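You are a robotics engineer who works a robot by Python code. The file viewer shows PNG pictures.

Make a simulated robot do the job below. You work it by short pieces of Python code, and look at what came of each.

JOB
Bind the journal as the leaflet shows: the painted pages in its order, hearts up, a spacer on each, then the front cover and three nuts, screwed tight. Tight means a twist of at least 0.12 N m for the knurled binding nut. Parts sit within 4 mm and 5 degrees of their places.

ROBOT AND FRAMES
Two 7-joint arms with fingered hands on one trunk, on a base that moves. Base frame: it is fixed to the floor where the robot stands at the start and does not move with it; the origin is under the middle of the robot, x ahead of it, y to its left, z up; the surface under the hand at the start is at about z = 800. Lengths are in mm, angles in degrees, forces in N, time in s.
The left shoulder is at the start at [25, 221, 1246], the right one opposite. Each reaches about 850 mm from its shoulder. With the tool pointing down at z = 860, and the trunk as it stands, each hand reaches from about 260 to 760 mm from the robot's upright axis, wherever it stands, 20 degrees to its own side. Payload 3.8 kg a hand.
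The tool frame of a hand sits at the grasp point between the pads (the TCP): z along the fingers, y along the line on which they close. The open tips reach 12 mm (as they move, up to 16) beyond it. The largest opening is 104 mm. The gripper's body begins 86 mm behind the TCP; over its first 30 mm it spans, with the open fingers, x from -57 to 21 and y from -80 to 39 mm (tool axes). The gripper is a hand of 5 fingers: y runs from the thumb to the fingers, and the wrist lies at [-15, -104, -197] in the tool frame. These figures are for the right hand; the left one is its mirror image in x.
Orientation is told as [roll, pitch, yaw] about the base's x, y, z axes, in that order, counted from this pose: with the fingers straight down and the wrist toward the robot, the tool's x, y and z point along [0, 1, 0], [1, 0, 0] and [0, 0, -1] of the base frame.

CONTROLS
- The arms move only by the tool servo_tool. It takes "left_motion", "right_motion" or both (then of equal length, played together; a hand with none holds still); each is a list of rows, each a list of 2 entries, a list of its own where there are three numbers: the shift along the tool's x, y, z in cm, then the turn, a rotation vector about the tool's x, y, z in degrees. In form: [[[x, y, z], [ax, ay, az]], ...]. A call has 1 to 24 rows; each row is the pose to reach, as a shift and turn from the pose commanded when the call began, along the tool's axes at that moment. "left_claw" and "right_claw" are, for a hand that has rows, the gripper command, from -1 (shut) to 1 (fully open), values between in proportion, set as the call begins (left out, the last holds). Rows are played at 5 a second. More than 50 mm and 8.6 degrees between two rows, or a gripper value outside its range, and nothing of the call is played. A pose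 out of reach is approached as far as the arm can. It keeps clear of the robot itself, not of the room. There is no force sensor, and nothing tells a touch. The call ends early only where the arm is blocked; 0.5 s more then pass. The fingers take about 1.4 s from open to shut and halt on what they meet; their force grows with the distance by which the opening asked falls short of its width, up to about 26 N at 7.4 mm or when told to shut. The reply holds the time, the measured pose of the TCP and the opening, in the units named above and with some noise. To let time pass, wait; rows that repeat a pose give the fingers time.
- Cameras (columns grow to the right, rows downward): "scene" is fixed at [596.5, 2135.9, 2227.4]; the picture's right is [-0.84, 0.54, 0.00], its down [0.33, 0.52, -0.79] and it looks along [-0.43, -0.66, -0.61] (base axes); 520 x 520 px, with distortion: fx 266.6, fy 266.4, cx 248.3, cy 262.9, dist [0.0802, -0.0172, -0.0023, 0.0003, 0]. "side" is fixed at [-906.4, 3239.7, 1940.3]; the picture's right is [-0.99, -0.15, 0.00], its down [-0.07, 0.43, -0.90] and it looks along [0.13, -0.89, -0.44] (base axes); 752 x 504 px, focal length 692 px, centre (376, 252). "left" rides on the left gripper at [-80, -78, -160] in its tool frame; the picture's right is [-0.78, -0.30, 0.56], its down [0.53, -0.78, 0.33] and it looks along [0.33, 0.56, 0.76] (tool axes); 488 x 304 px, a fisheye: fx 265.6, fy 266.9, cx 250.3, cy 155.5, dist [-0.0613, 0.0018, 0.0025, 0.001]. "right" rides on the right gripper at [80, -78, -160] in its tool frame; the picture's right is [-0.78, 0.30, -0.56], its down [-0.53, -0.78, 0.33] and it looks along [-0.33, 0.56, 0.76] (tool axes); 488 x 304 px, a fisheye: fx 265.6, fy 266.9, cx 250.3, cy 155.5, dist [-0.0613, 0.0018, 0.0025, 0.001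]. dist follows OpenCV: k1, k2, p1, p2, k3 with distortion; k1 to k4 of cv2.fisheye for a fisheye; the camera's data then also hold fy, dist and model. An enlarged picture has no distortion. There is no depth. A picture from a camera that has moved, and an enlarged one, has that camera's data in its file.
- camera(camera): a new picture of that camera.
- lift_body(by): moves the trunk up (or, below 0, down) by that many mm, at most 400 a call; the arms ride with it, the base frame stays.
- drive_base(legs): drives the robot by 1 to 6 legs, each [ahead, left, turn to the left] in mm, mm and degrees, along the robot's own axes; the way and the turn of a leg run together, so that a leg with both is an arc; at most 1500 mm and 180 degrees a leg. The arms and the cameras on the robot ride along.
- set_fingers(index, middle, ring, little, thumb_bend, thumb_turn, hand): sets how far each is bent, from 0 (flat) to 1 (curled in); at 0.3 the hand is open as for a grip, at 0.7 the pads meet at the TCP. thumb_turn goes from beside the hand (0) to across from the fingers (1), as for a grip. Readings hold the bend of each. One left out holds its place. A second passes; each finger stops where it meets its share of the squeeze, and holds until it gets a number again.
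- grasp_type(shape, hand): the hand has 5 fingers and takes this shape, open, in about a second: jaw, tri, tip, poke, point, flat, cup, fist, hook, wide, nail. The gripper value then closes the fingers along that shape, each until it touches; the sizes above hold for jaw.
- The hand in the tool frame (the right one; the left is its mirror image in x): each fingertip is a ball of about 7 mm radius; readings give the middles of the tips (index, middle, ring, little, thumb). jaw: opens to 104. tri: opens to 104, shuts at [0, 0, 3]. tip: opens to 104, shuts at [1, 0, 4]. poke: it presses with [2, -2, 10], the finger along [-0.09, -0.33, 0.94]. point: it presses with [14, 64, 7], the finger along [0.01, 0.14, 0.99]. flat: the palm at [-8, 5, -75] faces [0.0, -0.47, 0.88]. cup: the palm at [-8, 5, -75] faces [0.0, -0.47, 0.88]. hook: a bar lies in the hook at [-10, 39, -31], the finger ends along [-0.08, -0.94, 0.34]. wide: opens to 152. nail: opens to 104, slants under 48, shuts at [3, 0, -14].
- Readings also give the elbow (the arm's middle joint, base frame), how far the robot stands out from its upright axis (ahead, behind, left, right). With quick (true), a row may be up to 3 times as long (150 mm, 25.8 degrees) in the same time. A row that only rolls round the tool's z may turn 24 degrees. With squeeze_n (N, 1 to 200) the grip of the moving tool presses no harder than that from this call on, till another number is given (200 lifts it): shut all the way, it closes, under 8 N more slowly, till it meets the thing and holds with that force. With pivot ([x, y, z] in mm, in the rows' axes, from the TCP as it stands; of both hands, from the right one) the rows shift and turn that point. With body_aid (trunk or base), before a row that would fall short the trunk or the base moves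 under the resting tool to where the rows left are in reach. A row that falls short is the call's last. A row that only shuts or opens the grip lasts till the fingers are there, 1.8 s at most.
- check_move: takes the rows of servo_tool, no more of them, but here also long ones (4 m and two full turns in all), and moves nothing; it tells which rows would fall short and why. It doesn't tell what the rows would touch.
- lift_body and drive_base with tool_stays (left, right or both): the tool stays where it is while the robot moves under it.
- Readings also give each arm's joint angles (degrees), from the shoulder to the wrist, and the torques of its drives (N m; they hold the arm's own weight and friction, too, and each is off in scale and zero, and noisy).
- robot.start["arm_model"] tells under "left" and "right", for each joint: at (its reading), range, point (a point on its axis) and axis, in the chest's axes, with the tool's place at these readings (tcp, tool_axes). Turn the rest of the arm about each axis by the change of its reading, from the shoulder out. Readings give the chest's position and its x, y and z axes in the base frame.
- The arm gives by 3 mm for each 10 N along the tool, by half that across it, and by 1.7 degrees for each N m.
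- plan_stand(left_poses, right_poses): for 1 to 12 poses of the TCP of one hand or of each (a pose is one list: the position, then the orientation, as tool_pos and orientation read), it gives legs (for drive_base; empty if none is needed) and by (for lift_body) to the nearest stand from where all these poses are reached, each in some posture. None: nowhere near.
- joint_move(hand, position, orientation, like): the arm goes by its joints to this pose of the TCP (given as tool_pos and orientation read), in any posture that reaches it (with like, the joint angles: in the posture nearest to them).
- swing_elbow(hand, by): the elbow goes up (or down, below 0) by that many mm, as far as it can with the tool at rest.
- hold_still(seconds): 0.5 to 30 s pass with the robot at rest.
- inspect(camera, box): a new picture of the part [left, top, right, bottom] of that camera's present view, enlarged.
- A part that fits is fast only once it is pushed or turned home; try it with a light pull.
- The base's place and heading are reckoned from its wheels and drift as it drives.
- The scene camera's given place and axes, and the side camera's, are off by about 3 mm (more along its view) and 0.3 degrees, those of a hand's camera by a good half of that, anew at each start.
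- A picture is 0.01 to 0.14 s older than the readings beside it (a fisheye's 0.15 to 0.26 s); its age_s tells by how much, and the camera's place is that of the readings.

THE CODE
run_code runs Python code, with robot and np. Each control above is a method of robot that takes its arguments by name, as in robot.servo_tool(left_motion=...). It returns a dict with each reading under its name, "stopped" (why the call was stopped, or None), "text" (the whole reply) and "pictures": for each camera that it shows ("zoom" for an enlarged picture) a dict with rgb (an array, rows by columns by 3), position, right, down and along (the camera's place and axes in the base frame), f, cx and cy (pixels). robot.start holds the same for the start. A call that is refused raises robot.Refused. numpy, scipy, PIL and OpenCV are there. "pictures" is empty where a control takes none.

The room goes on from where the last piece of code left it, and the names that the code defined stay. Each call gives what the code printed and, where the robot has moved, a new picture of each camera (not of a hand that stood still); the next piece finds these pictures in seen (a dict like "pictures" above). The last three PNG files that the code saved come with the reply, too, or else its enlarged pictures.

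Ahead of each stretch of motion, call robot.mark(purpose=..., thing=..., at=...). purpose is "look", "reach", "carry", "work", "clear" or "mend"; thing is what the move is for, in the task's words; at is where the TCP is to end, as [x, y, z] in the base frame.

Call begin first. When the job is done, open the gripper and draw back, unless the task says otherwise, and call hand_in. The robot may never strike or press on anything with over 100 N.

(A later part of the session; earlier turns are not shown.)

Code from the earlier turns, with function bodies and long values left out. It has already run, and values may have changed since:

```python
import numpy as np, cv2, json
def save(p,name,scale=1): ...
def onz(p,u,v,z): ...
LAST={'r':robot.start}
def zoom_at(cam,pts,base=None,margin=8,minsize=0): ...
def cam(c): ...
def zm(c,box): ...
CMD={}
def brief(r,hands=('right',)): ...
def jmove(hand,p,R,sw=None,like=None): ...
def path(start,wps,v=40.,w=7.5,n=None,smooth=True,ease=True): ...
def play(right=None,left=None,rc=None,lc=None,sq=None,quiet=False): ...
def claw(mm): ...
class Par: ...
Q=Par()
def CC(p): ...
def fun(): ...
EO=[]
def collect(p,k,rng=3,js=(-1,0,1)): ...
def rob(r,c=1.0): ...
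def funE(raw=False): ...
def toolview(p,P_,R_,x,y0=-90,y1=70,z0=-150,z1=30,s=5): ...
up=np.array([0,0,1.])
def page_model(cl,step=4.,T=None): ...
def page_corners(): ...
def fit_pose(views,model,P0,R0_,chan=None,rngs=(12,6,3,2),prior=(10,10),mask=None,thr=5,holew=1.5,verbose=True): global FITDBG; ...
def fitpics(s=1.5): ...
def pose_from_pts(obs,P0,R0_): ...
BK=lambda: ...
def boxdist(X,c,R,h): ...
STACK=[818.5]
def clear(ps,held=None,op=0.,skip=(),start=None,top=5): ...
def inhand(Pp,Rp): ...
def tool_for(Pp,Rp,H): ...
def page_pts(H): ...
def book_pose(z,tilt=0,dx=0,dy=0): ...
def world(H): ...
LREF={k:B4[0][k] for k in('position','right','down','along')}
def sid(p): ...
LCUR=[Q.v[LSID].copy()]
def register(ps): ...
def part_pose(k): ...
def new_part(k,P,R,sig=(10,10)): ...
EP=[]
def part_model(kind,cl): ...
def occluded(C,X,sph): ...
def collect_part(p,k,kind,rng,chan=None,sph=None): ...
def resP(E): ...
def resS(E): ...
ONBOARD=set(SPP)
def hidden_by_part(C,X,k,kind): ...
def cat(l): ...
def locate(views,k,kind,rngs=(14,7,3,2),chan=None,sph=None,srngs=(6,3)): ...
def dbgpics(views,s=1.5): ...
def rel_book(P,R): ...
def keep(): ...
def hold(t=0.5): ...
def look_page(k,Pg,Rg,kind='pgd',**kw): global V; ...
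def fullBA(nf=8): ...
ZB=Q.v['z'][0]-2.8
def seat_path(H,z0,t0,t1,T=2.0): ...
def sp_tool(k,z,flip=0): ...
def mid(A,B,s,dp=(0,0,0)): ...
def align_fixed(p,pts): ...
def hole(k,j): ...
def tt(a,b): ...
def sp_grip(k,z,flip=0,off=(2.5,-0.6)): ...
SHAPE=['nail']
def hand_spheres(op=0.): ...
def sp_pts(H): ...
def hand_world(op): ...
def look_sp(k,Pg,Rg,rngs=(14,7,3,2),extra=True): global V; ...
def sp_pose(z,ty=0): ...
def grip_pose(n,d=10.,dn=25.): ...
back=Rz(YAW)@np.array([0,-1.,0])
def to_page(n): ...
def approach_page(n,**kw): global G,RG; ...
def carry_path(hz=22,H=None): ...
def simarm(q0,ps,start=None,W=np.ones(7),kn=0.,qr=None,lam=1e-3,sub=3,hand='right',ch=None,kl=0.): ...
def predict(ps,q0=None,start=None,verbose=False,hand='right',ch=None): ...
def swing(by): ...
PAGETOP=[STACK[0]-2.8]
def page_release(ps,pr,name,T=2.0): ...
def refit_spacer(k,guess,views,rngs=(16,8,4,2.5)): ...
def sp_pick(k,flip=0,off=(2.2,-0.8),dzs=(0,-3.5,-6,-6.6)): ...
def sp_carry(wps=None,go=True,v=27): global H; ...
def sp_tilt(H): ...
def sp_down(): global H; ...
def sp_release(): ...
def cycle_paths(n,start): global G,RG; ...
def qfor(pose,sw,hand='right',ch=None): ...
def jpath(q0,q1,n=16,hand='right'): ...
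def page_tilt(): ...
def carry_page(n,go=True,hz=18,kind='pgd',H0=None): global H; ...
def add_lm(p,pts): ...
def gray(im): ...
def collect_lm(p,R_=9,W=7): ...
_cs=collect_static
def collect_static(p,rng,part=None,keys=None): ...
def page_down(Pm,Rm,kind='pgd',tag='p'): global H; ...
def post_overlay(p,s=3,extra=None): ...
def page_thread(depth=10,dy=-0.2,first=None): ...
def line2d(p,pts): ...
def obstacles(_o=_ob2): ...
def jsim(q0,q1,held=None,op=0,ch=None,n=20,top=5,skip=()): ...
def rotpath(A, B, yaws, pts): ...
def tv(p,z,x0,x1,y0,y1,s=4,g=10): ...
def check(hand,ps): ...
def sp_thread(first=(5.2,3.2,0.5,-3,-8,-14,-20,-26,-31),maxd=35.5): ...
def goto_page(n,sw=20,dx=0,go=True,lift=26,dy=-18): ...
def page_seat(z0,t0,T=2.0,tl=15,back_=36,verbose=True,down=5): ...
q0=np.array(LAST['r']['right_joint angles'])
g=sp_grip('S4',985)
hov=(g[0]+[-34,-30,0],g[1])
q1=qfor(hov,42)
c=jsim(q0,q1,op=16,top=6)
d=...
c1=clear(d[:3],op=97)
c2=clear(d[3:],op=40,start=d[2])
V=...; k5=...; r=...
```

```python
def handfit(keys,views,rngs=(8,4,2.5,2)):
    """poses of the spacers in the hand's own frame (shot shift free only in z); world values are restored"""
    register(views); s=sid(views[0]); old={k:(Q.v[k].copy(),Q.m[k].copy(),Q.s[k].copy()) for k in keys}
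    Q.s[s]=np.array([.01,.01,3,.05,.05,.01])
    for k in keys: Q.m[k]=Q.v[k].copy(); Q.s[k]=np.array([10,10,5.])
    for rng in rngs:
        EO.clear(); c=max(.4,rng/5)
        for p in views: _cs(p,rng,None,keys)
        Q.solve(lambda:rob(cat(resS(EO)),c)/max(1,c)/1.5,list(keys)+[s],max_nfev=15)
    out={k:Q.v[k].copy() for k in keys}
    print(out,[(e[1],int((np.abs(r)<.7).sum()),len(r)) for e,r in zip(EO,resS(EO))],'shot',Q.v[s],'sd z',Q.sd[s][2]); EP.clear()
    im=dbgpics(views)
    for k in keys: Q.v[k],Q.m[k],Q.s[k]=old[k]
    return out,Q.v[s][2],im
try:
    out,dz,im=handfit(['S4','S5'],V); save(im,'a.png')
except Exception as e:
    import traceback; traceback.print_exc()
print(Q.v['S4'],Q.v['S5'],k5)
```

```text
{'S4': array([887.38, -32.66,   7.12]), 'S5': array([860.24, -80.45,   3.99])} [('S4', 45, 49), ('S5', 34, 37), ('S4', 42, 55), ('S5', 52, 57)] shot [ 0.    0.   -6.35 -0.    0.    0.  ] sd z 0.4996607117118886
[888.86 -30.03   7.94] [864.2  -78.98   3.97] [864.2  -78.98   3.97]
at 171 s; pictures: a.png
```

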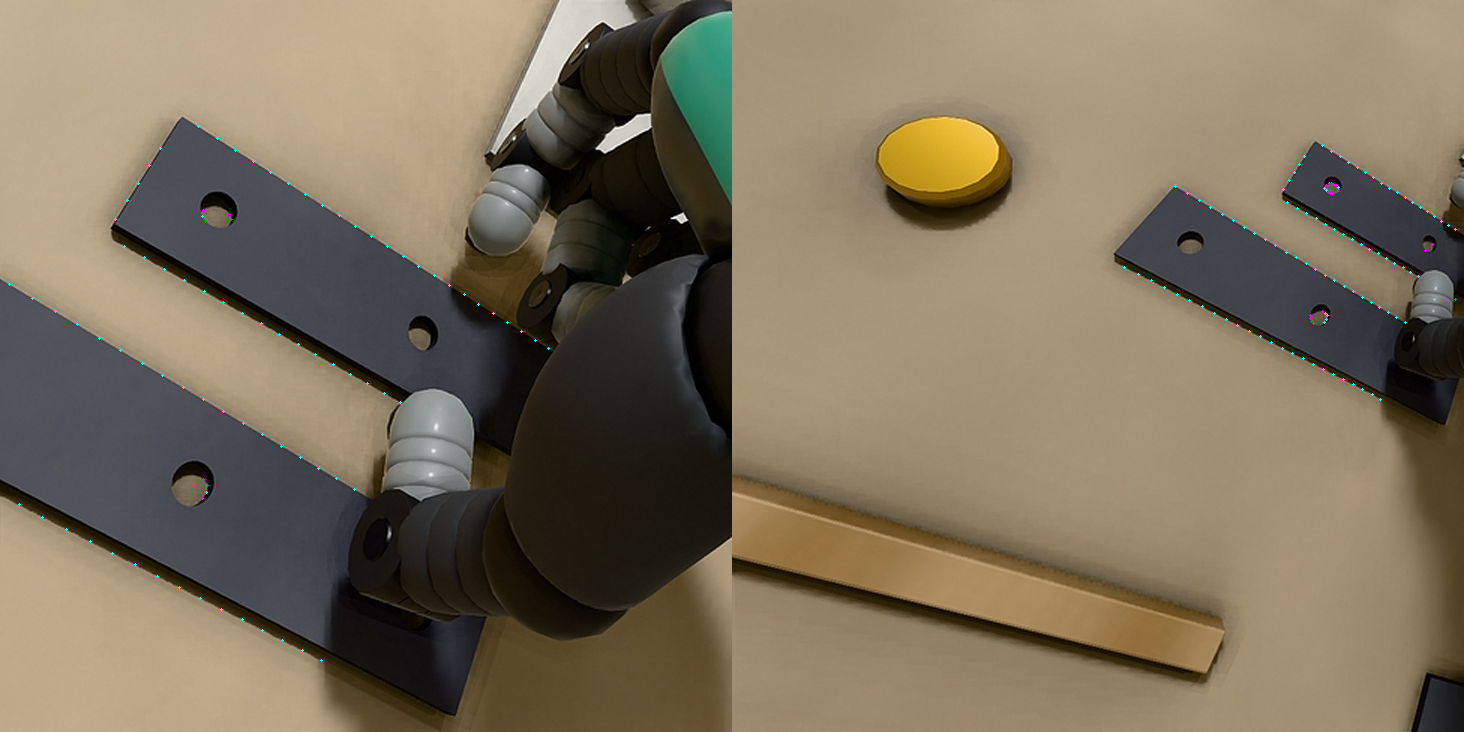

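```python
s=sid(V[0]); Q.v[s]=np.zeros(6); V[0].pop('_M',None)
c=CC(V[0]); f=1/1.6
for nm,(u,v) in dict(h1=(232,223),h0=(451,355),c1=(194,124),c2=(119,241),s5h=(205,515)).items():
    print(nm,[np.round(onz(c,u*f-.2,v*f-.2,z),1)[:2] for z in(ZB+2.8,)])
print('model S4',[np.round(np.r_[889.4,-29.2]+j*49.83*np.r_[np.cos(np.radians(7.1)),np.sin(np.radians(7.1))],1) for j in(-1,0)])
a=tv(V[0],ZB+2.8,810,950,-100,10,6); save(a,'a.png')
```

```text
h1 [array([837.4, -35.1])]
h0 [array([886.5, -28.9])]
c1 [array([821.3, -24.1])]
c2 [array([824.4, -50.2])]
s5h [array([861.5, -78.2])]
model S4 [array([840. , -35.4]), array([889.4, -29.2])]
at 171 s; pictures: a.png
```

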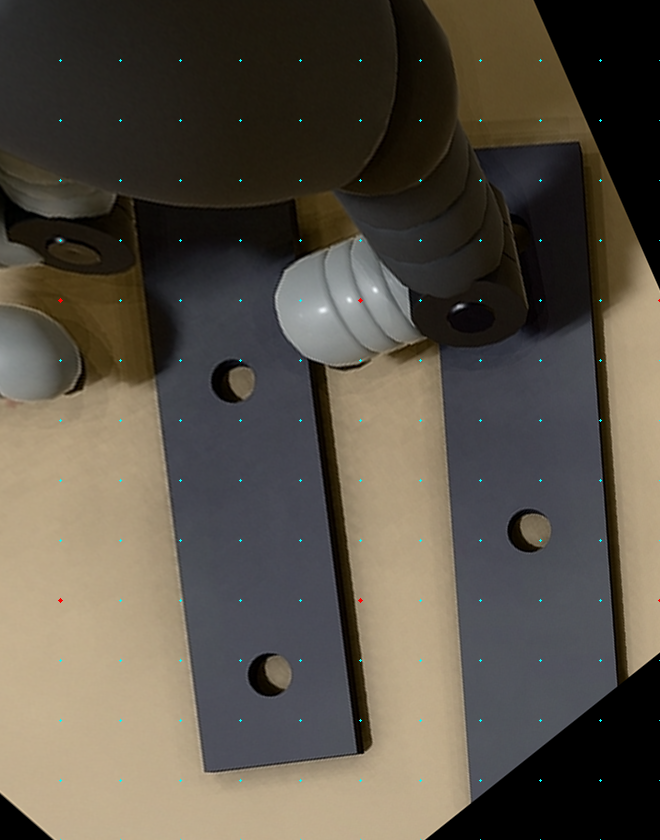

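```python
Q.v['S4']=np.array([887,-28.5,7.15]); Q.m['S4']=Q.v['S4'].copy()
off=(2.0,-2.6)
def sp_land(k,flip,off,dzs=(-1.5,-5.5,-7.8,-8.8)):
    f0=np.array(LAST['r']['right_fingertips'])
    r=play(right=[sp_grip(k,ZB+dz,flip,off) for dz in dzs]); f=np.array(r['right_fingertips']); print('tips',f[0],f[4],'change',f[0]-f0[0],f[4]-f0[4],r['right_opening'])
    save(zm('right',[140,110,320,290]),'a.png',1.4); z=zoom_at('left',[np.array([*Q.v[k][:2],822])],cam('left'),16); save(z,'b.png',1.4)
sp_land('S4',0,off)
```

```text
t=172.4 stopped=None
 right: pos [888.3, -24.3, 806.6] rpy [-0.1, 0.0, 97.0] open 33.0 q [59.8, 39.1, -8.9, 40.7, 68.3, -96.9, -91.6] el [587.2, -119.4, 1001.2] wall 261
   err [-0.36  1.37  0.74] rot [ 0.01 -0.1  -0.15] tq [14.35, 6.36, 1.76, 5.89, 0.51, 0.0, -0.12]
 chest [202.5, 143.8, 1132.0]
tips [  1.2  22.4 -13.3] [  2.5 -23.6 -14.6] change [0. 0. 0.] [0. 0. 0.] 33.0
at 172 s; pictures: scene, right, side, a.png, b.png
```

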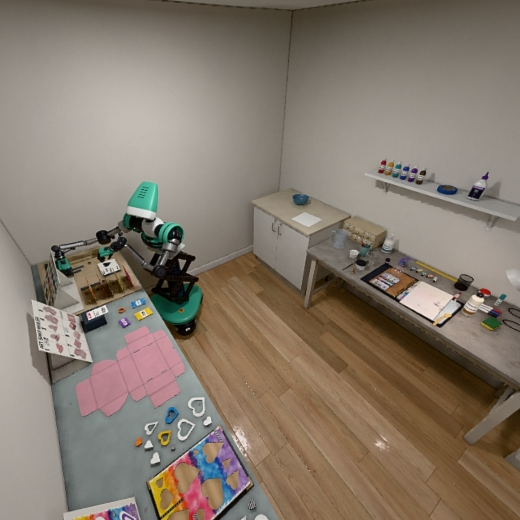

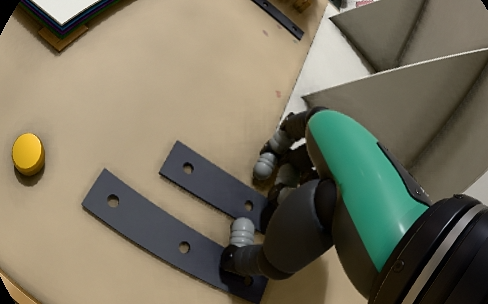

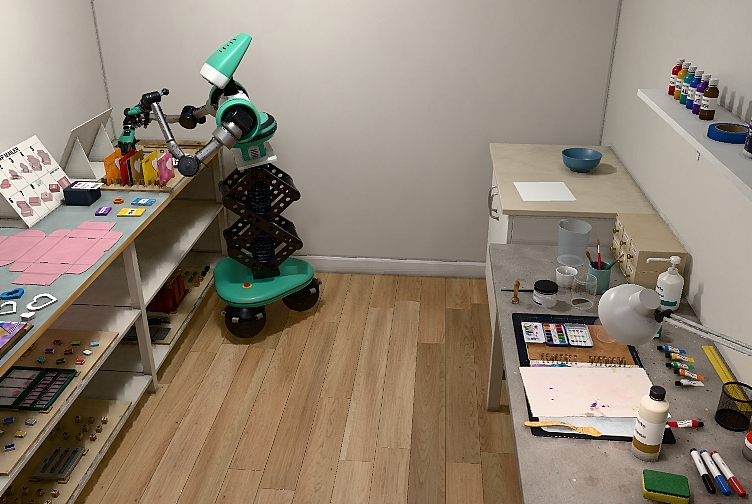

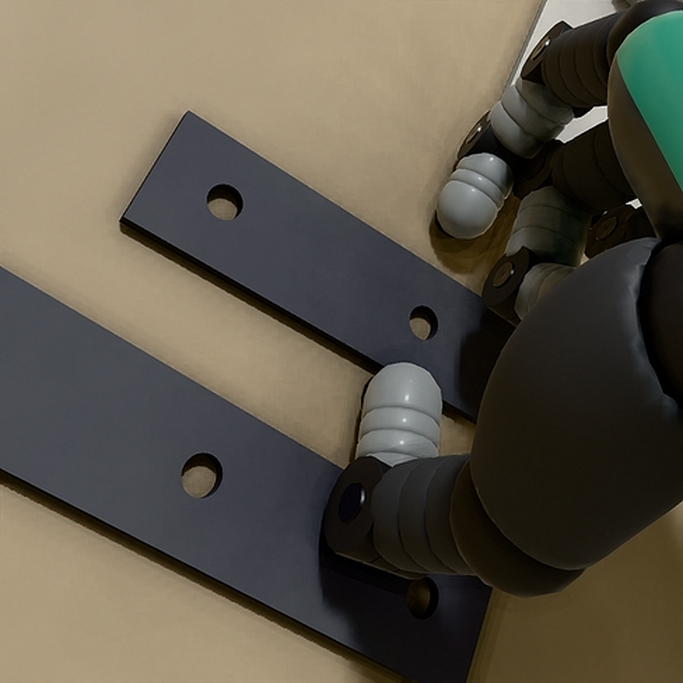

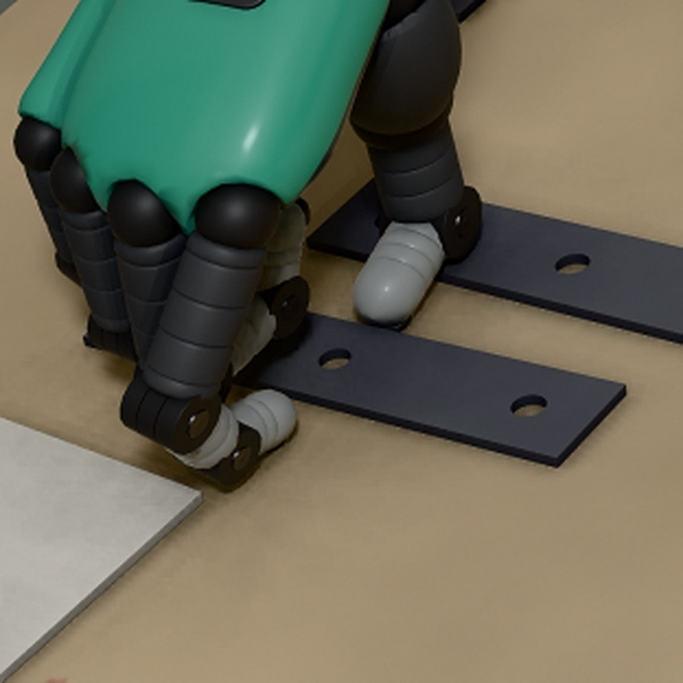

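```python
off=(2.0,-1.4)
def sp_close(k,flip,off,z,sq=5):
    r=play(right=[sp_grip(k,ZB+z,flip,off)],quiet=True); print(r['right_fingertips'],r['right_opening'],r['right_tool_pos'],r['right_joint torques'])
    robot.mark(purpose='carry',thing='spacer',at=[630,135,float(STACK[0])])
    r=play(right=[CMD['right']],rc=-1,sq=sq,quiet=True); print(r['right_fingertips'],r['right_opening'])
    ok=17<r['right_opening']<27
    if ok:
        r=play(right=[sp_grip(k,ZB+z+dz,flip,off) for dz in(8,16,24)],quiet=True); print(r['right_fingertips'],r['right_opening'])
        ONBOARD.discard(k)
    z_=zm('right',[140,110,320,270]); save(z_,'a.png',1.4)
    save(zoom_at('left',[np.array([*Q.v[k][:2],832])],cam('left'),18),'b.png',1.3); return ok
sp_close('S4',0,off,-10.4)
```

```text
[[1.2, 22.4, -13.3], [-9.0, -3.9, -46.0], [-25.0, -6.4, -54.5], [-37.4, -8.2, -60.1], [2.5, -23.6, -14.6]] 32.0 [888.3, -24.7, 806.6] [12.07, 7.57, 0.98, 5.53, -0.1, -0.07, -0.19]
[[2.7, 18.4, -13.5], [-9.0, -3.9, -46.0], [-25.0, -6.4, -54.5], [-37.4, -8.2, -60.1], [2.0, -18.7, -15.2]] 23.7
[[2.8, 16.9, -12.7], [-9.3, -4.4, -54.9], [-24.9, -7.2, -62.1], [-36.1, -6.9, -67.8], [3.2, -19.0, -15.3]] 20.4
at 175 s; pictures: scene, right, side, a.png, b.png
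```

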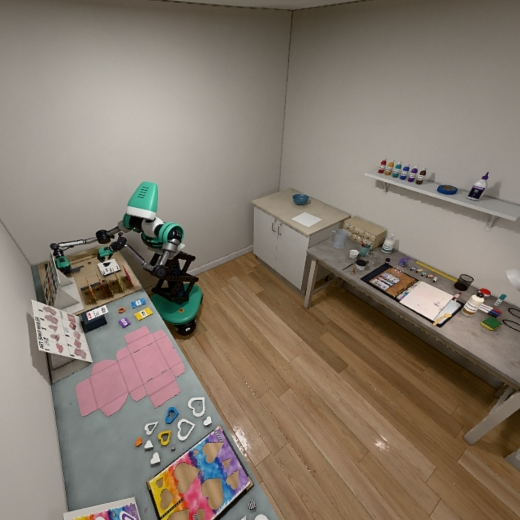

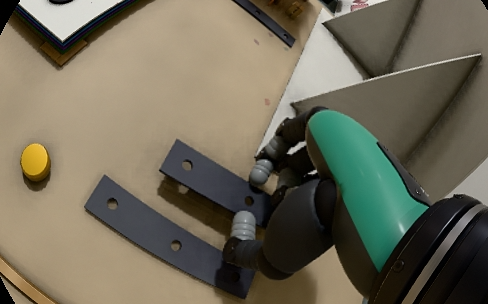

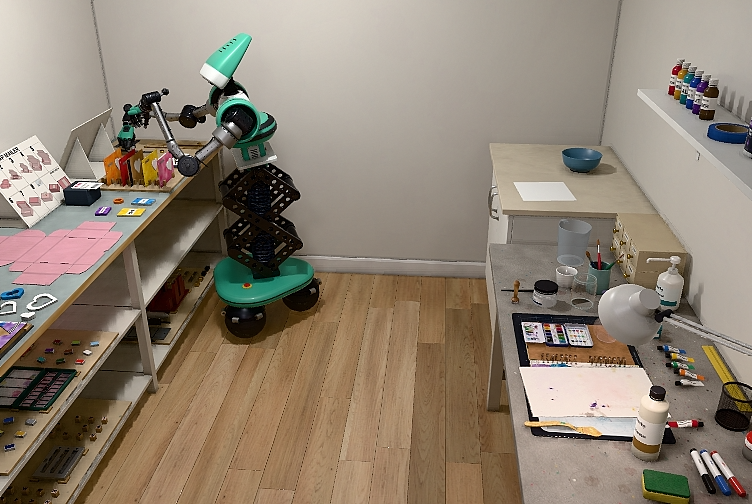

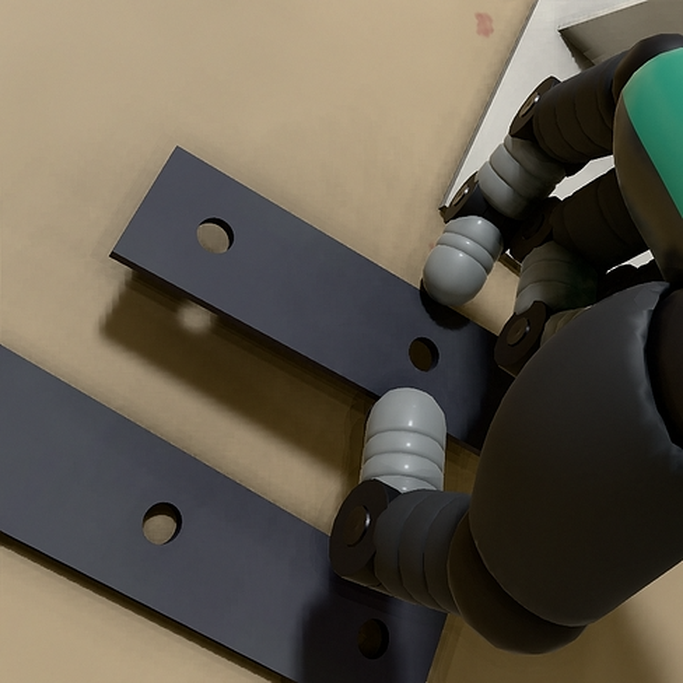

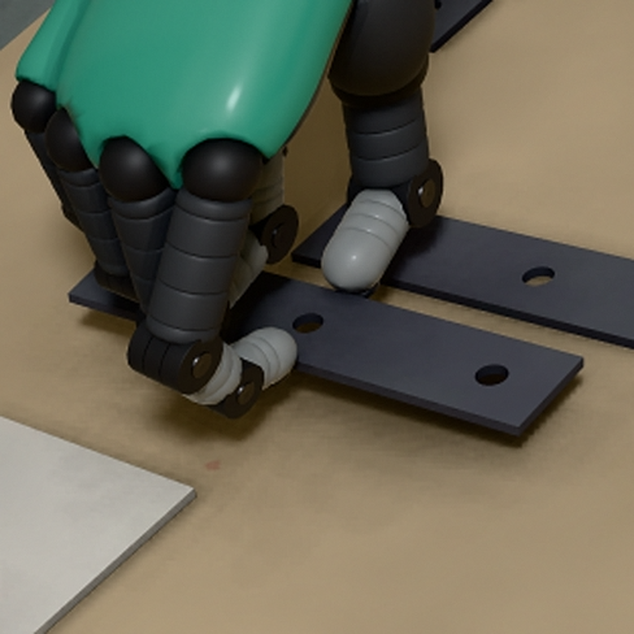

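```python
def relock_left(verbose=True):
    Vl=[zm('left',[322,30,488,235]),zm('left',[355,150,440,235])]
    raw=Vl[0]['position'].copy(); register(Vl); s=sid(Vl[0]); Q.s[s]=np.array([3,3,3,.3,.3,.3])
    new_part('top',*book_pose(PAGETOP[0]),(0.8,0.4))
    for rs in(22,14,8,5,3,3):
        EO.clear(); EP.clear(); c=max(.4,rs/5)
        for p in Vl:
            collect_static(p,rs)
            collect_part(p,'top','pgd',rs,None,hand_world(21))
        Q.solve(lambda:rob(np.r_[cat(resS(EO)),cat(resP(EP))],c)/max(1,c)/1.5,[s,'top'],max_nfev=15)
    print('left shot',Q.v[s],'was',LCUR[0],'raw-ref',raw-LREF['position'],[(e[1],int((np.abs(r)<.7).sum()),len(r)) for e,r in zip(EO,resS(EO))],[(e[1],int((np.abs(r)<.7).sum()),len(r)) for e,r in zip(EP,resP(EP))],'top',Q.v['top'])
    LCUR[0]=Q.v[s].copy(); return dbgpics(Vl)
save(relock_left(),'b.png')
res=sp_carry(go=False)
```

```text
left shot [ 0.56 -0.62 -0.4  -0.12  0.05 -0.1 ] was [-0.71 -1.7   0.23  0.05 -0.02 -0.05] raw-ref [-0.7 -0.5 -0.8] [('P', 43, 55), ('P', 50, 57), ('P', 57, 57), ('S1', 24, 25), ('S5', 72, 80), ('S7', 65, 69), ('S8', 17, 24), ('W', 78, 84), ('P', 43, 56), ('P', 42, 56), ('P', 53, 57), ('W', 48, 60)] [('top', 175, 182), ('top', 111, 118)] top [ 0.61 -0.41  0.56 -0.16 -0.14  0.07]
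clear: part-post-1 8@14.0, part-post0 11@14.0, part-post1 14@14.0, hand-post0 16@13.2, part-board 19@0.2, hand-post1 22@11.2
predict: margin 11 (joint 6, row 3) wall 220 elbow z min 889 max step 9 end [ 17  34   1 127  68 -98 -34] [ 457 -161  889]
at 175 s; pictures: b.png
```

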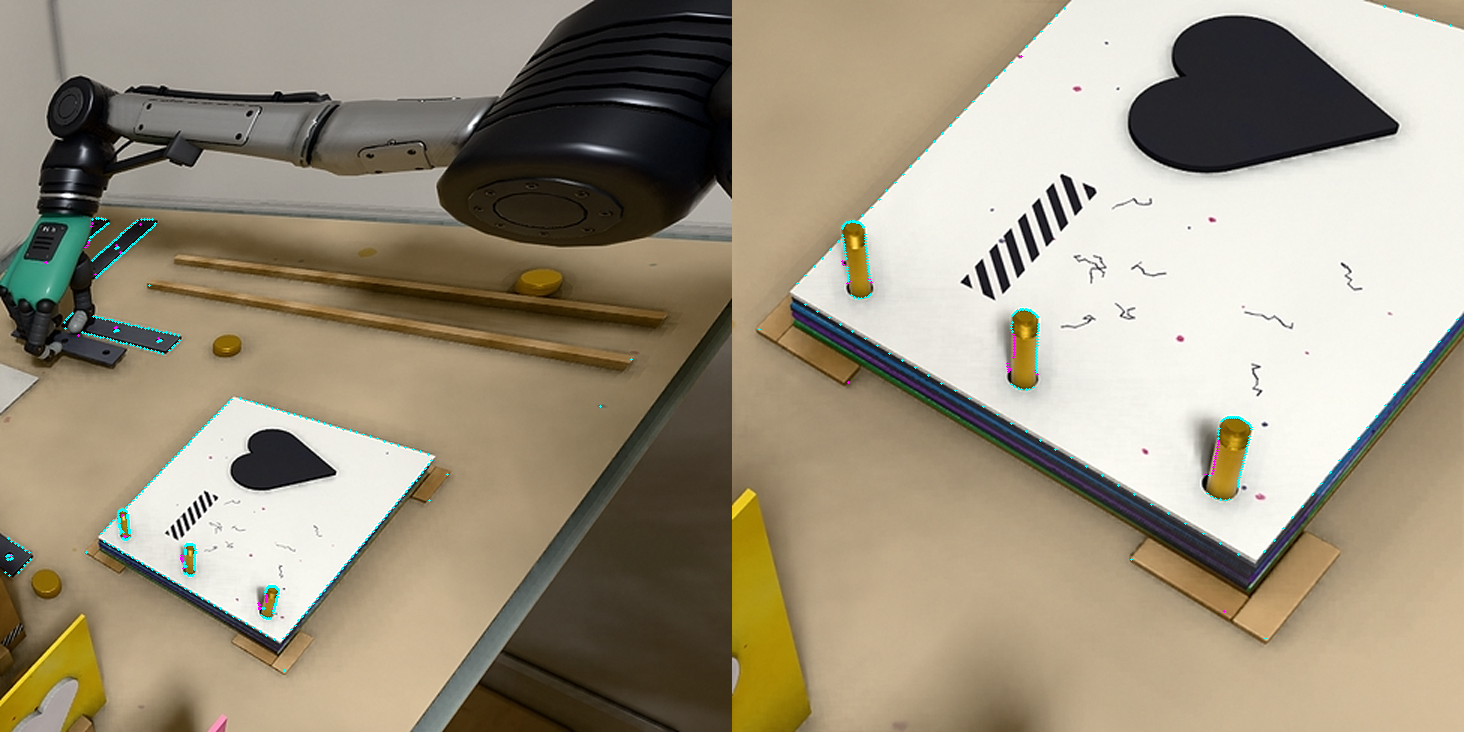

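```python
res=sp_carry()
```

```text
clear: part-post-1 8@14.0, part-post0 11@14.0, part-post1 14@14.0, hand-post0 16@13.2, part-board 19@0.2, hand-post1 22@11.2
predict: margin 11 (joint 6, row 3) wall 220 elbow z min 889 max step 9 end [ 17  34   1 127  68 -98 -34] [ 457 -161  889]
check 14 every row is in reach
t=178.0 stopped=None
 right: pos [630.2, 136.5, 870.9] rpy [0.1, 0.2, 93.3] open 20.3 q [16.1, 38.9, -1.2, 126.9, 71.3, -93.2, -32.7] el [462.5, -181.6, 906.4] wall 206
   err [ 0.58  0.68 -1.32] rot [ 0.08  0.11 -0.06] tq [8.21, 4.43, 3.38, 5.49, 0.47, 0.64, -0.02]
 chest [203.7, 141.8, 1135.5]
[[2.8, 16.9, -12.7], [-9.0, -2.9, -56.6], [-24.8, -6.1, -63.6], [-36.9, -6.3, -69.2], [3.2, -19.0, -15.3]] 20.3
inliers [('l', 'top', 52, 53), ('l', 'sA', 76, 78), ('l', 'top', 93, 94), ('l', 'sA', 73, 76), ('r', 'top', 16, 16), ('r', 'sA', 97, 99), ('r', 'top', 46, 47), ('r', 'sA', 96, 99)] static 414
  ('L', 32) [-0.02 -0.02  0.1   0.03  0.01  0.  ]
  ('R', 32) [ 2.86 -1.49  0.57 -0.01 -0.06 -0.  ]
  top [ 0.47 -0.36  0.71 -0.16 -0.09  0.01]
  sd [0.14 0.19 0.42 0.54 0.27 0.15]
holes - post tops [[2.57, 0.76, 8.49], [2.27, 0.35, 13.94], [1.97, -0.06, 19.39]] rot [-1.75 -6.27 -0.57]
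in hand [-0.47 -0.84 -8.54] [-1.44 -6.28 -0.27]
at 178 s; pictures: scene, right, side, a.png
```

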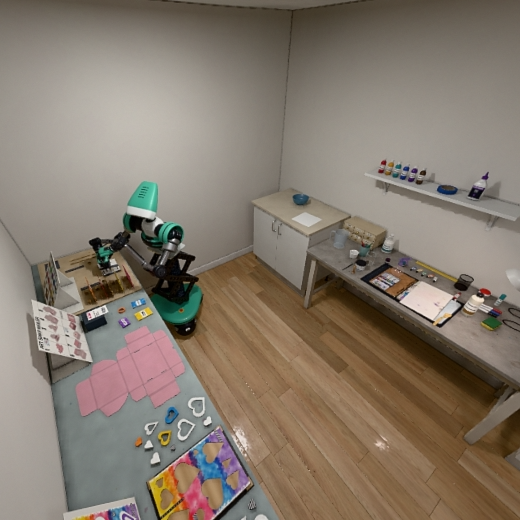

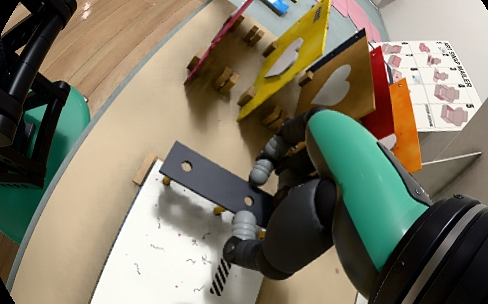

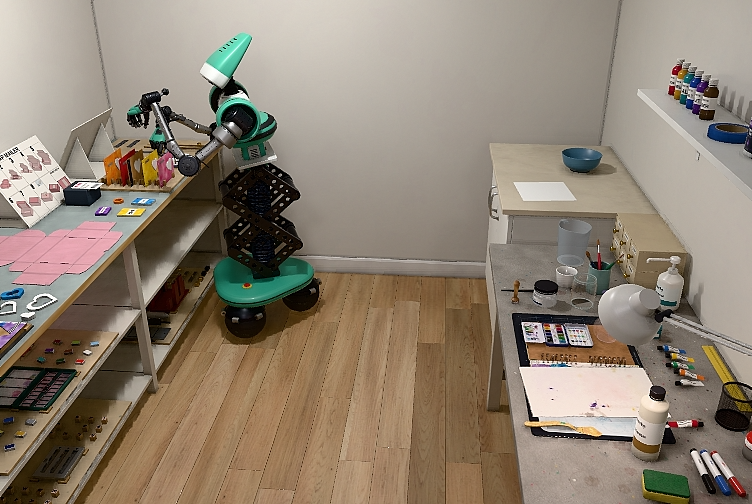

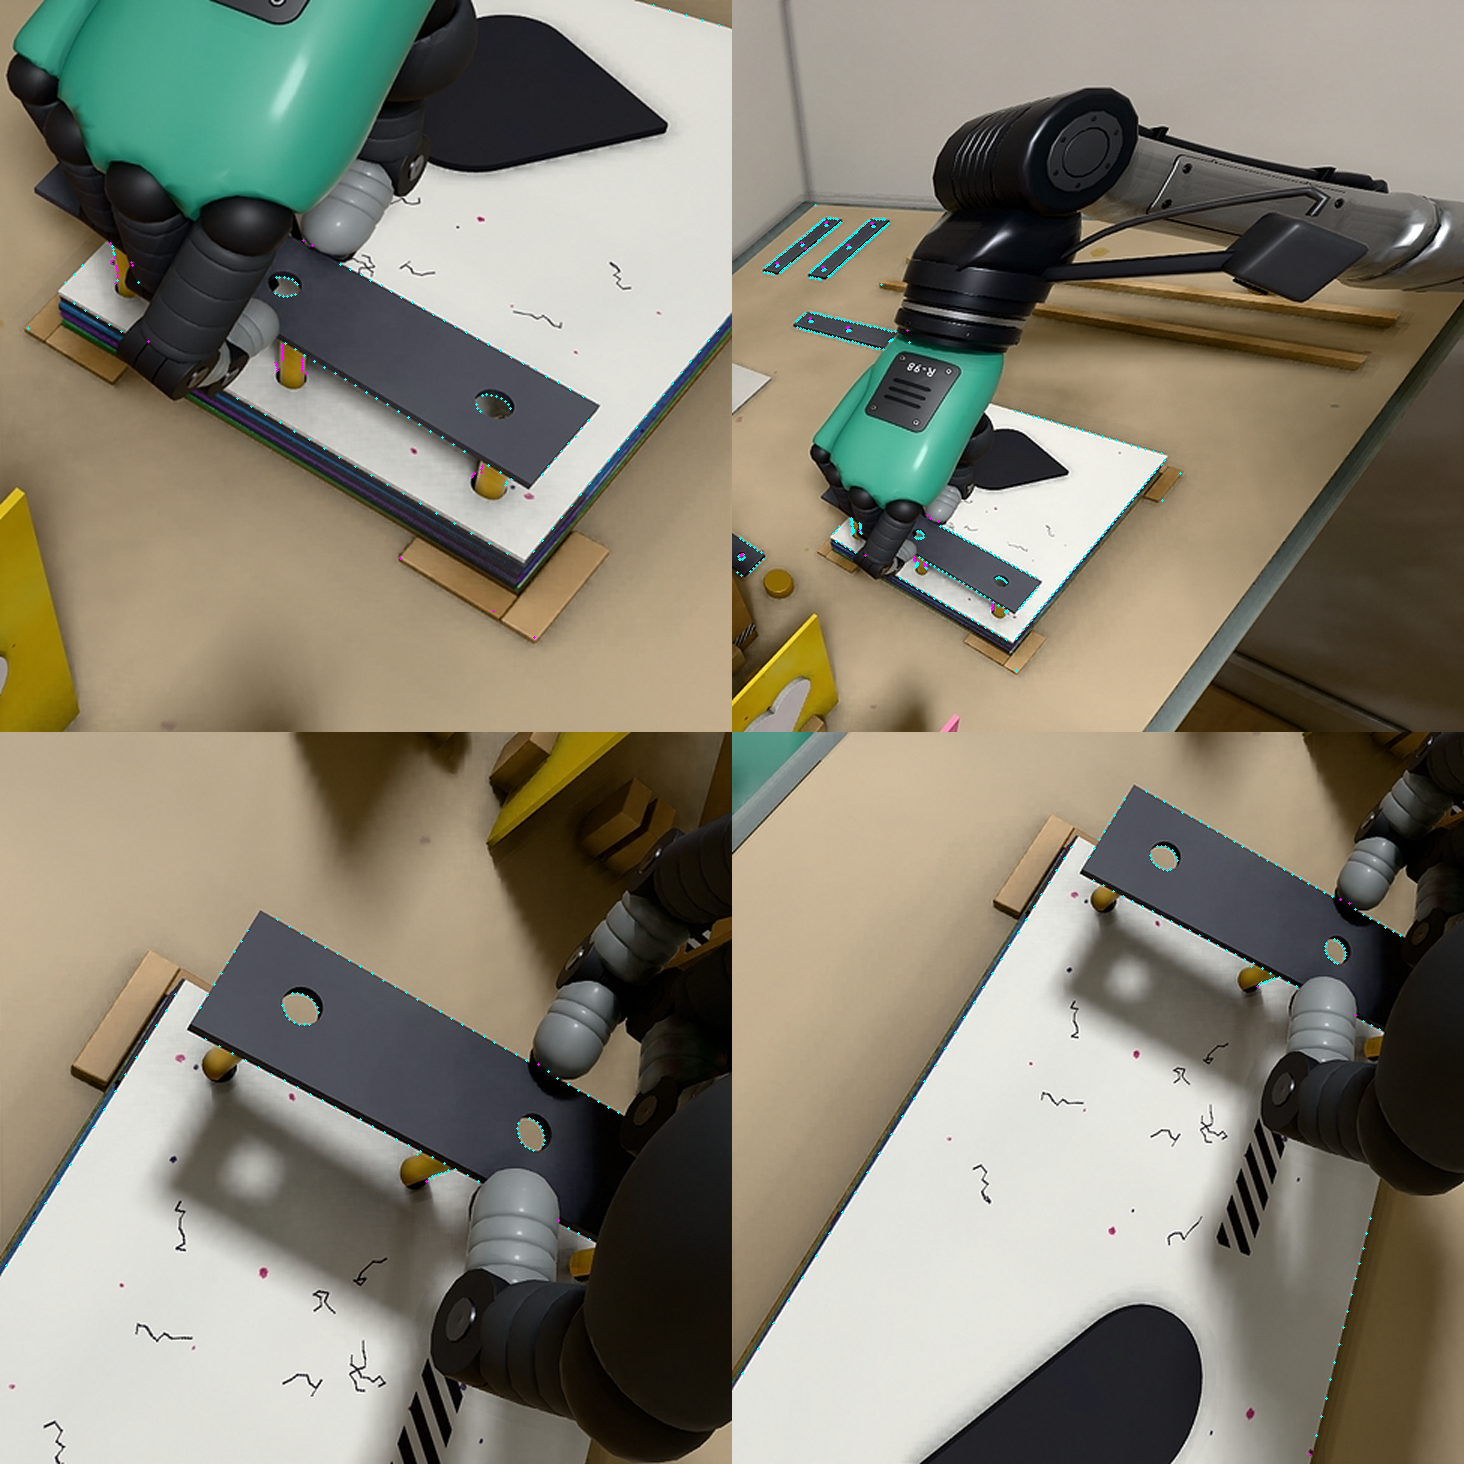

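```python
STACK[0]+=0.6; PAGETOP[0]=STACK[0]
e=sp_down(); print(e)
if e<1.6: sp_thread(first=(5.4,3.4,0.8,-2.5,-7,-13,-19,-24),maxd=29)
```

```text
[[2.5, 17.3, -13.4], [-9.0, -2.9, -56.6], [-24.8, -6.1, -63.6], [-36.9, -6.3, -69.2], [3.8, -19.5, -14.1]]
inliers [('l', 'top', 51, 51), ('l', 'sB', 73, 78), ('l', 'top', 95, 95), ('l', 'sB', 76, 80), ('r', 'top', 15, 15), ('r', 'sB', 79, 84), ('r', 'top', 45, 45), ('r', 'sB', 80, 85)] static 381
  ('L', 33) [ 0.2  -0.38  0.08  0.02  0.    0.01]
  ('R', 33) [ 2.22 -1.95  0.95 -0.01 -0.04 -0.04]
  top [ 0.58 -0.42  0.38 -0.1  -0.07  0.05]
  sd [0.2  0.4  0.65 0.62 0.26 0.14]
holes - post tops [[0.46, -1.83, 4.38], [0.41, -1.3, 6.6], [0.36, -0.77, 8.82]] rot [ 3.72 -2.54  0.69]
holes - post tops [[0.46, -1.83, 4.38], [0.41, -1.3, 6.6], [0.36, -0.77, 8.82]] rot [ 3.72 -2.54  0.69]
1.8288062567509602
at 180 s; pictures: scene, right, side, a.png
```

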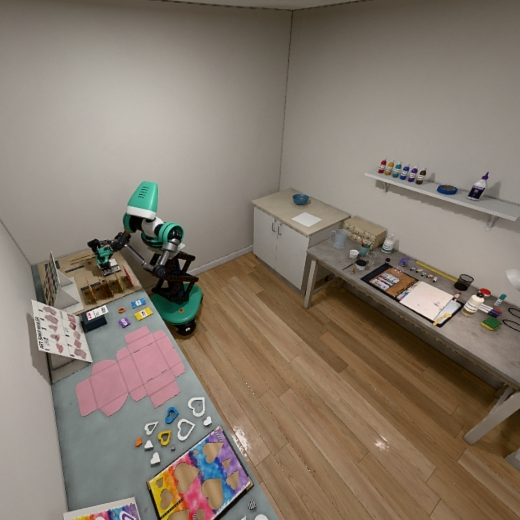

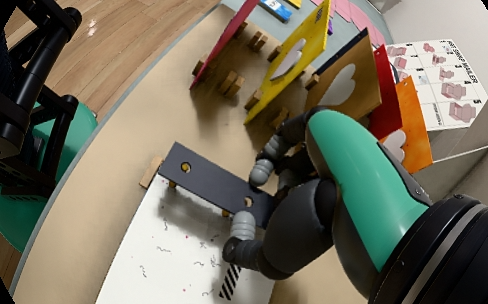

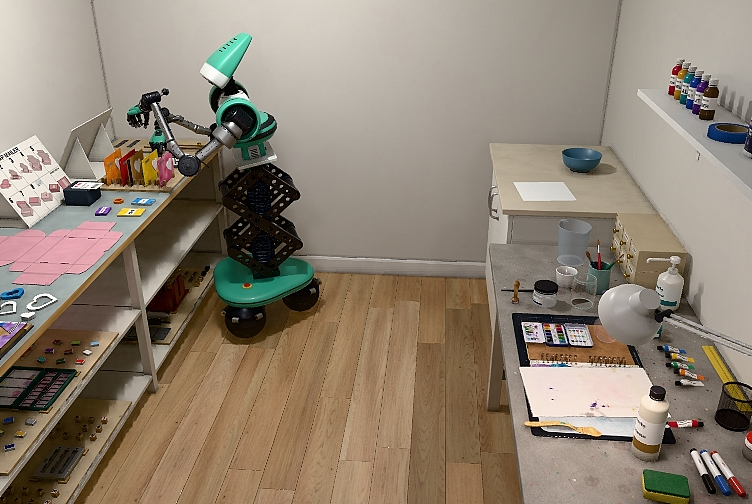

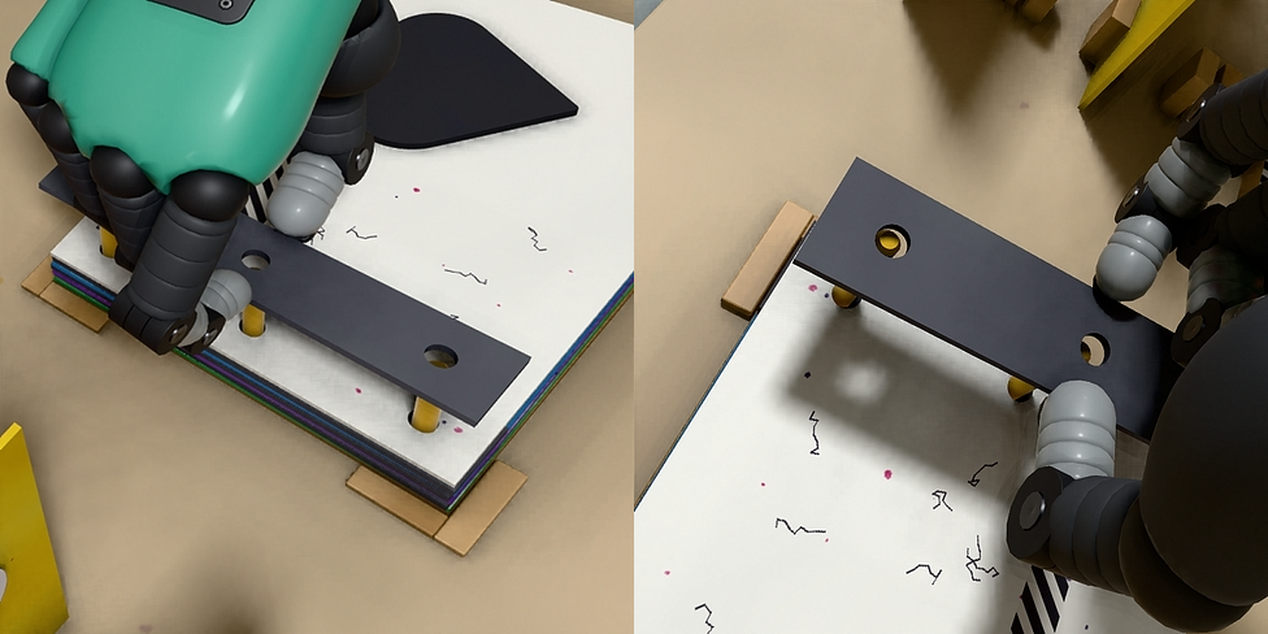

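```python
sp_thread(first=(6.2,4.2,1.5,-2,-7,-13,-19),maxd=29)
```

```text
t=181.8 stopped=None
 right: pos [625.5, 137.1, 833.4] rpy [3.2, 2.3, 93.2] open 20.1 q [14.6, 38.8, -4.9, 123.2, 69.2, -91.2, -34.1] el [453.3, -184.1, 902.5] wall 204
   err [-0.98  0.83 -0.41] rot [-0.07  0.19  0.11] tq [7.77, 4.23, 3.75, 6.25, 0.55, 0.62, -0.09]
 chest [203.7, 141.8, 1135.5]
[[2.5, 17.3, -13.4], [-9.0, -2.9, -56.6], [-24.8, -6.1, -63.6], [-36.9, -6.3, -69.2], [3.8, -19.5, -14.1]] 20.1 zend -24.136906247324646
at 182 s; pictures: scene, right, side, b.png
```

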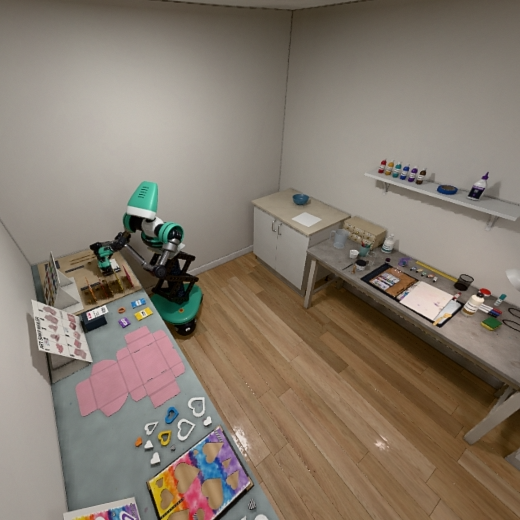

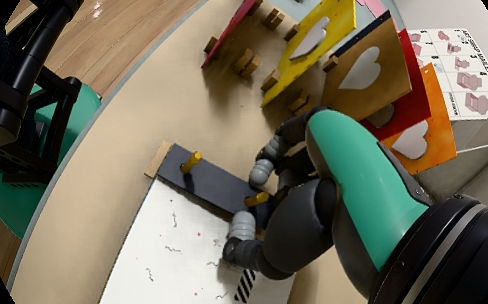

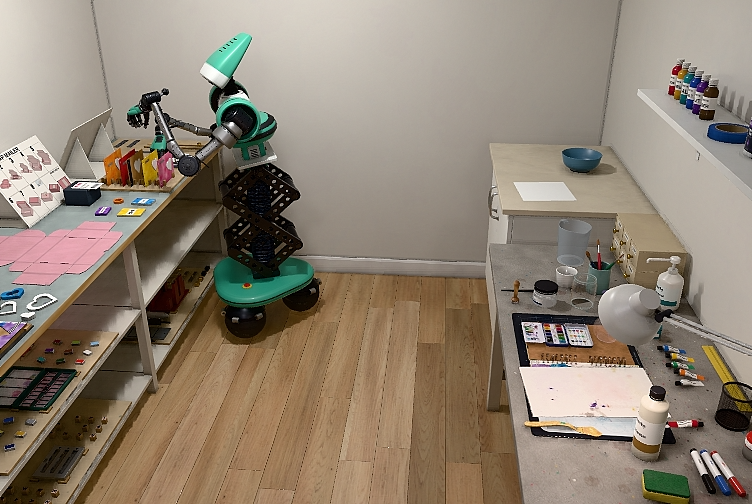

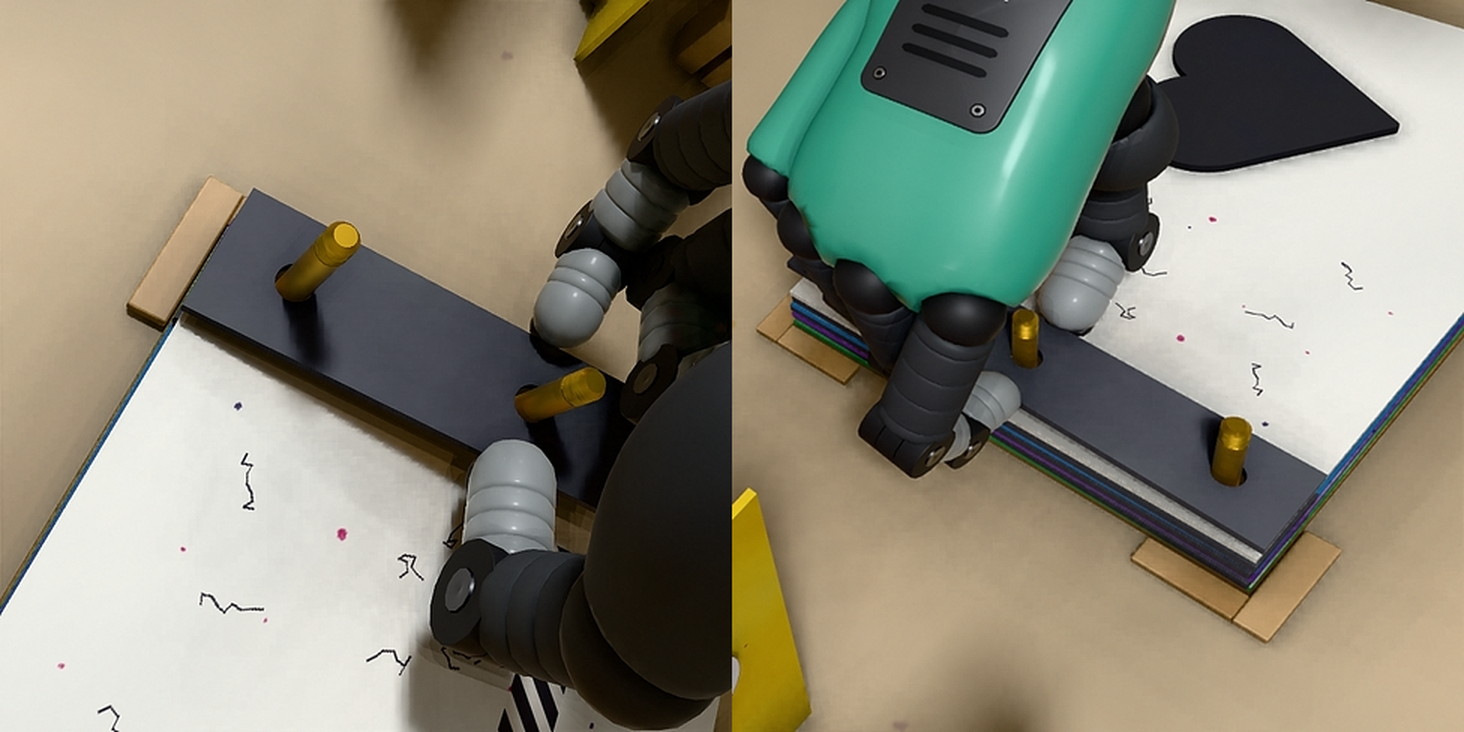

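```python
sp_release(); STACK[0]+=0.2
A=CMD['right']
r=robot.lift_body(by=110,tool_stays='left'); LAST['r']=r; CMD['right']=(A[0]+[0,0,110],A[1]); brief(r,('right',)); print(r['left_tool_pos'],r['trunk travel left (down, up)'])
save(relock_left(),'b.png')
def goto_page2(n,sw=10,go=True,dx=0):
    G,RG=grip_pose(n); pre=(G+back*78+up*32+[dx,0,0],RG)
    q0=np.array(LAST['r']['right_joint angles']); q1=qfor(pre,sw); print(q1.round()); c1=jsim(q0,q1,op=35)
    a,b,c=cycle_paths(n,pre); o2=predict(a+b+c,q1,pre)
    if go and c1>10 and o2['m']>4 and o2['w']>99:
        robot.mark(purpose='reach',thing='front cover' if n=='cover' else n+' page',at=[*map(float,G)])
        jmove('right',*pre,like=q1)
        r=robot.grasp_type(shape='jaw',hand='right'); LAST['r']=r; SHAPE[0]='jaw'; return True
for sw in(5,15,22): goto_page2('pink',sw,go=False)
```

```text
t=185.6 stopped=None
 right: pos [626.1, 135.7, 942.3] rpy [2.8, 2.0, 93.3] open 35.2 q [17.5, 48.8, -17.2, 116.3, 75.9, -80.1, -33.3] el [466.5, -212.3, 1057.6] wall 175
   err [-0.38 -0.57 -1.51] rot [ 0.25 -0.2   0.22] tq [10.1, 6.02, 5.14, 5.65, 0.68, 0.41, -0.01]
 chest [174.9, 129.4, 1245.4]
[619.9, 321.2, 1079.7] [-318.0, 138.0]
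left shot [ 1.   -0.36 -1.36 -0.17  0.1  -0.13] was [ 0.74 -1.02 -0.22 -0.07  0.07 -0.09] raw-ref [-1.8 -0.5 -1.8] [('P', 39, 50), ('P', 39, 53), ('P', 10, 44), ('S1', 24, 24), ('S5', 19, 23), ('S7', 79, 93), ('S8', 84, 95), ('W', 54, 60), ('P', 38, 49), ('P', 38, 50), ('P', 4, 32), ('W', 60, 60)] [('top', 134, 150), ('top', 74, 94)] top [ 0.61 -1.09  0.78  0.26 -0.17  0.06]
[-42.  -6.   9. 136.  72. -41.  -1.]
  jsim wall 173 tcp [(627, 137, 941), (570, 195, 934), (534, 231, 944), (523, 240, 958), (530, 220, 962), (543, 169, 952)]
clear: hand-pink 10@7.0, hand-yellow 22@5.5, hand-post-1 52@20.0, hand-cover 62@3.2, hand-lefthand 72@10.0
predict: margin 1 (joint 4, row 17) wall 112 elbow z min 1004 max step 11 end [-10  56   9  92  84 -87  86] [ 404 -279 1083]
[-43.   4.   7. 136.  74. -33.   3.]
  jsim wall 173 tcp [(627, 137, 941), (573, 191, 930), (537, 225, 937), (524, 234, 949), (530, 216, 956), (543, 169, 952)]
clear: hand-pink 7@8.0, hand-yellow 20@6.0, hand-post-1 52@20.0, hand-cover 63@3.5, hand-post0 73@19.5
predict: margin 1 (joint 4, row 17) wall 92 elbow z min 998 max step 12 end [-12  67   2  92  94 -77  86] [ 419 -297 1126]
[-44.  11.   5. 136.  74. -27.   7.]
  jsim wall 173 tcp [(627, 137, 941), (576, 188, 928), (541, 220, 932), (527, 229, 943), (531, 213, 952), (543, 169, 952)]
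clear: hand-pink 5@9.0, hand-yellow 20@6.8, hand-post-1 52@20.0, hand-cover 63@3.8, hand-post0 73@19.2
predict: margin 1 (joint 4, row 17) wall 82 elbow z min 996 max step 12 end [-11  75  -5  92 102 -71  85] [ 433 -304 1159]
at 186 s; pictures: scene, right, side, b.png
```

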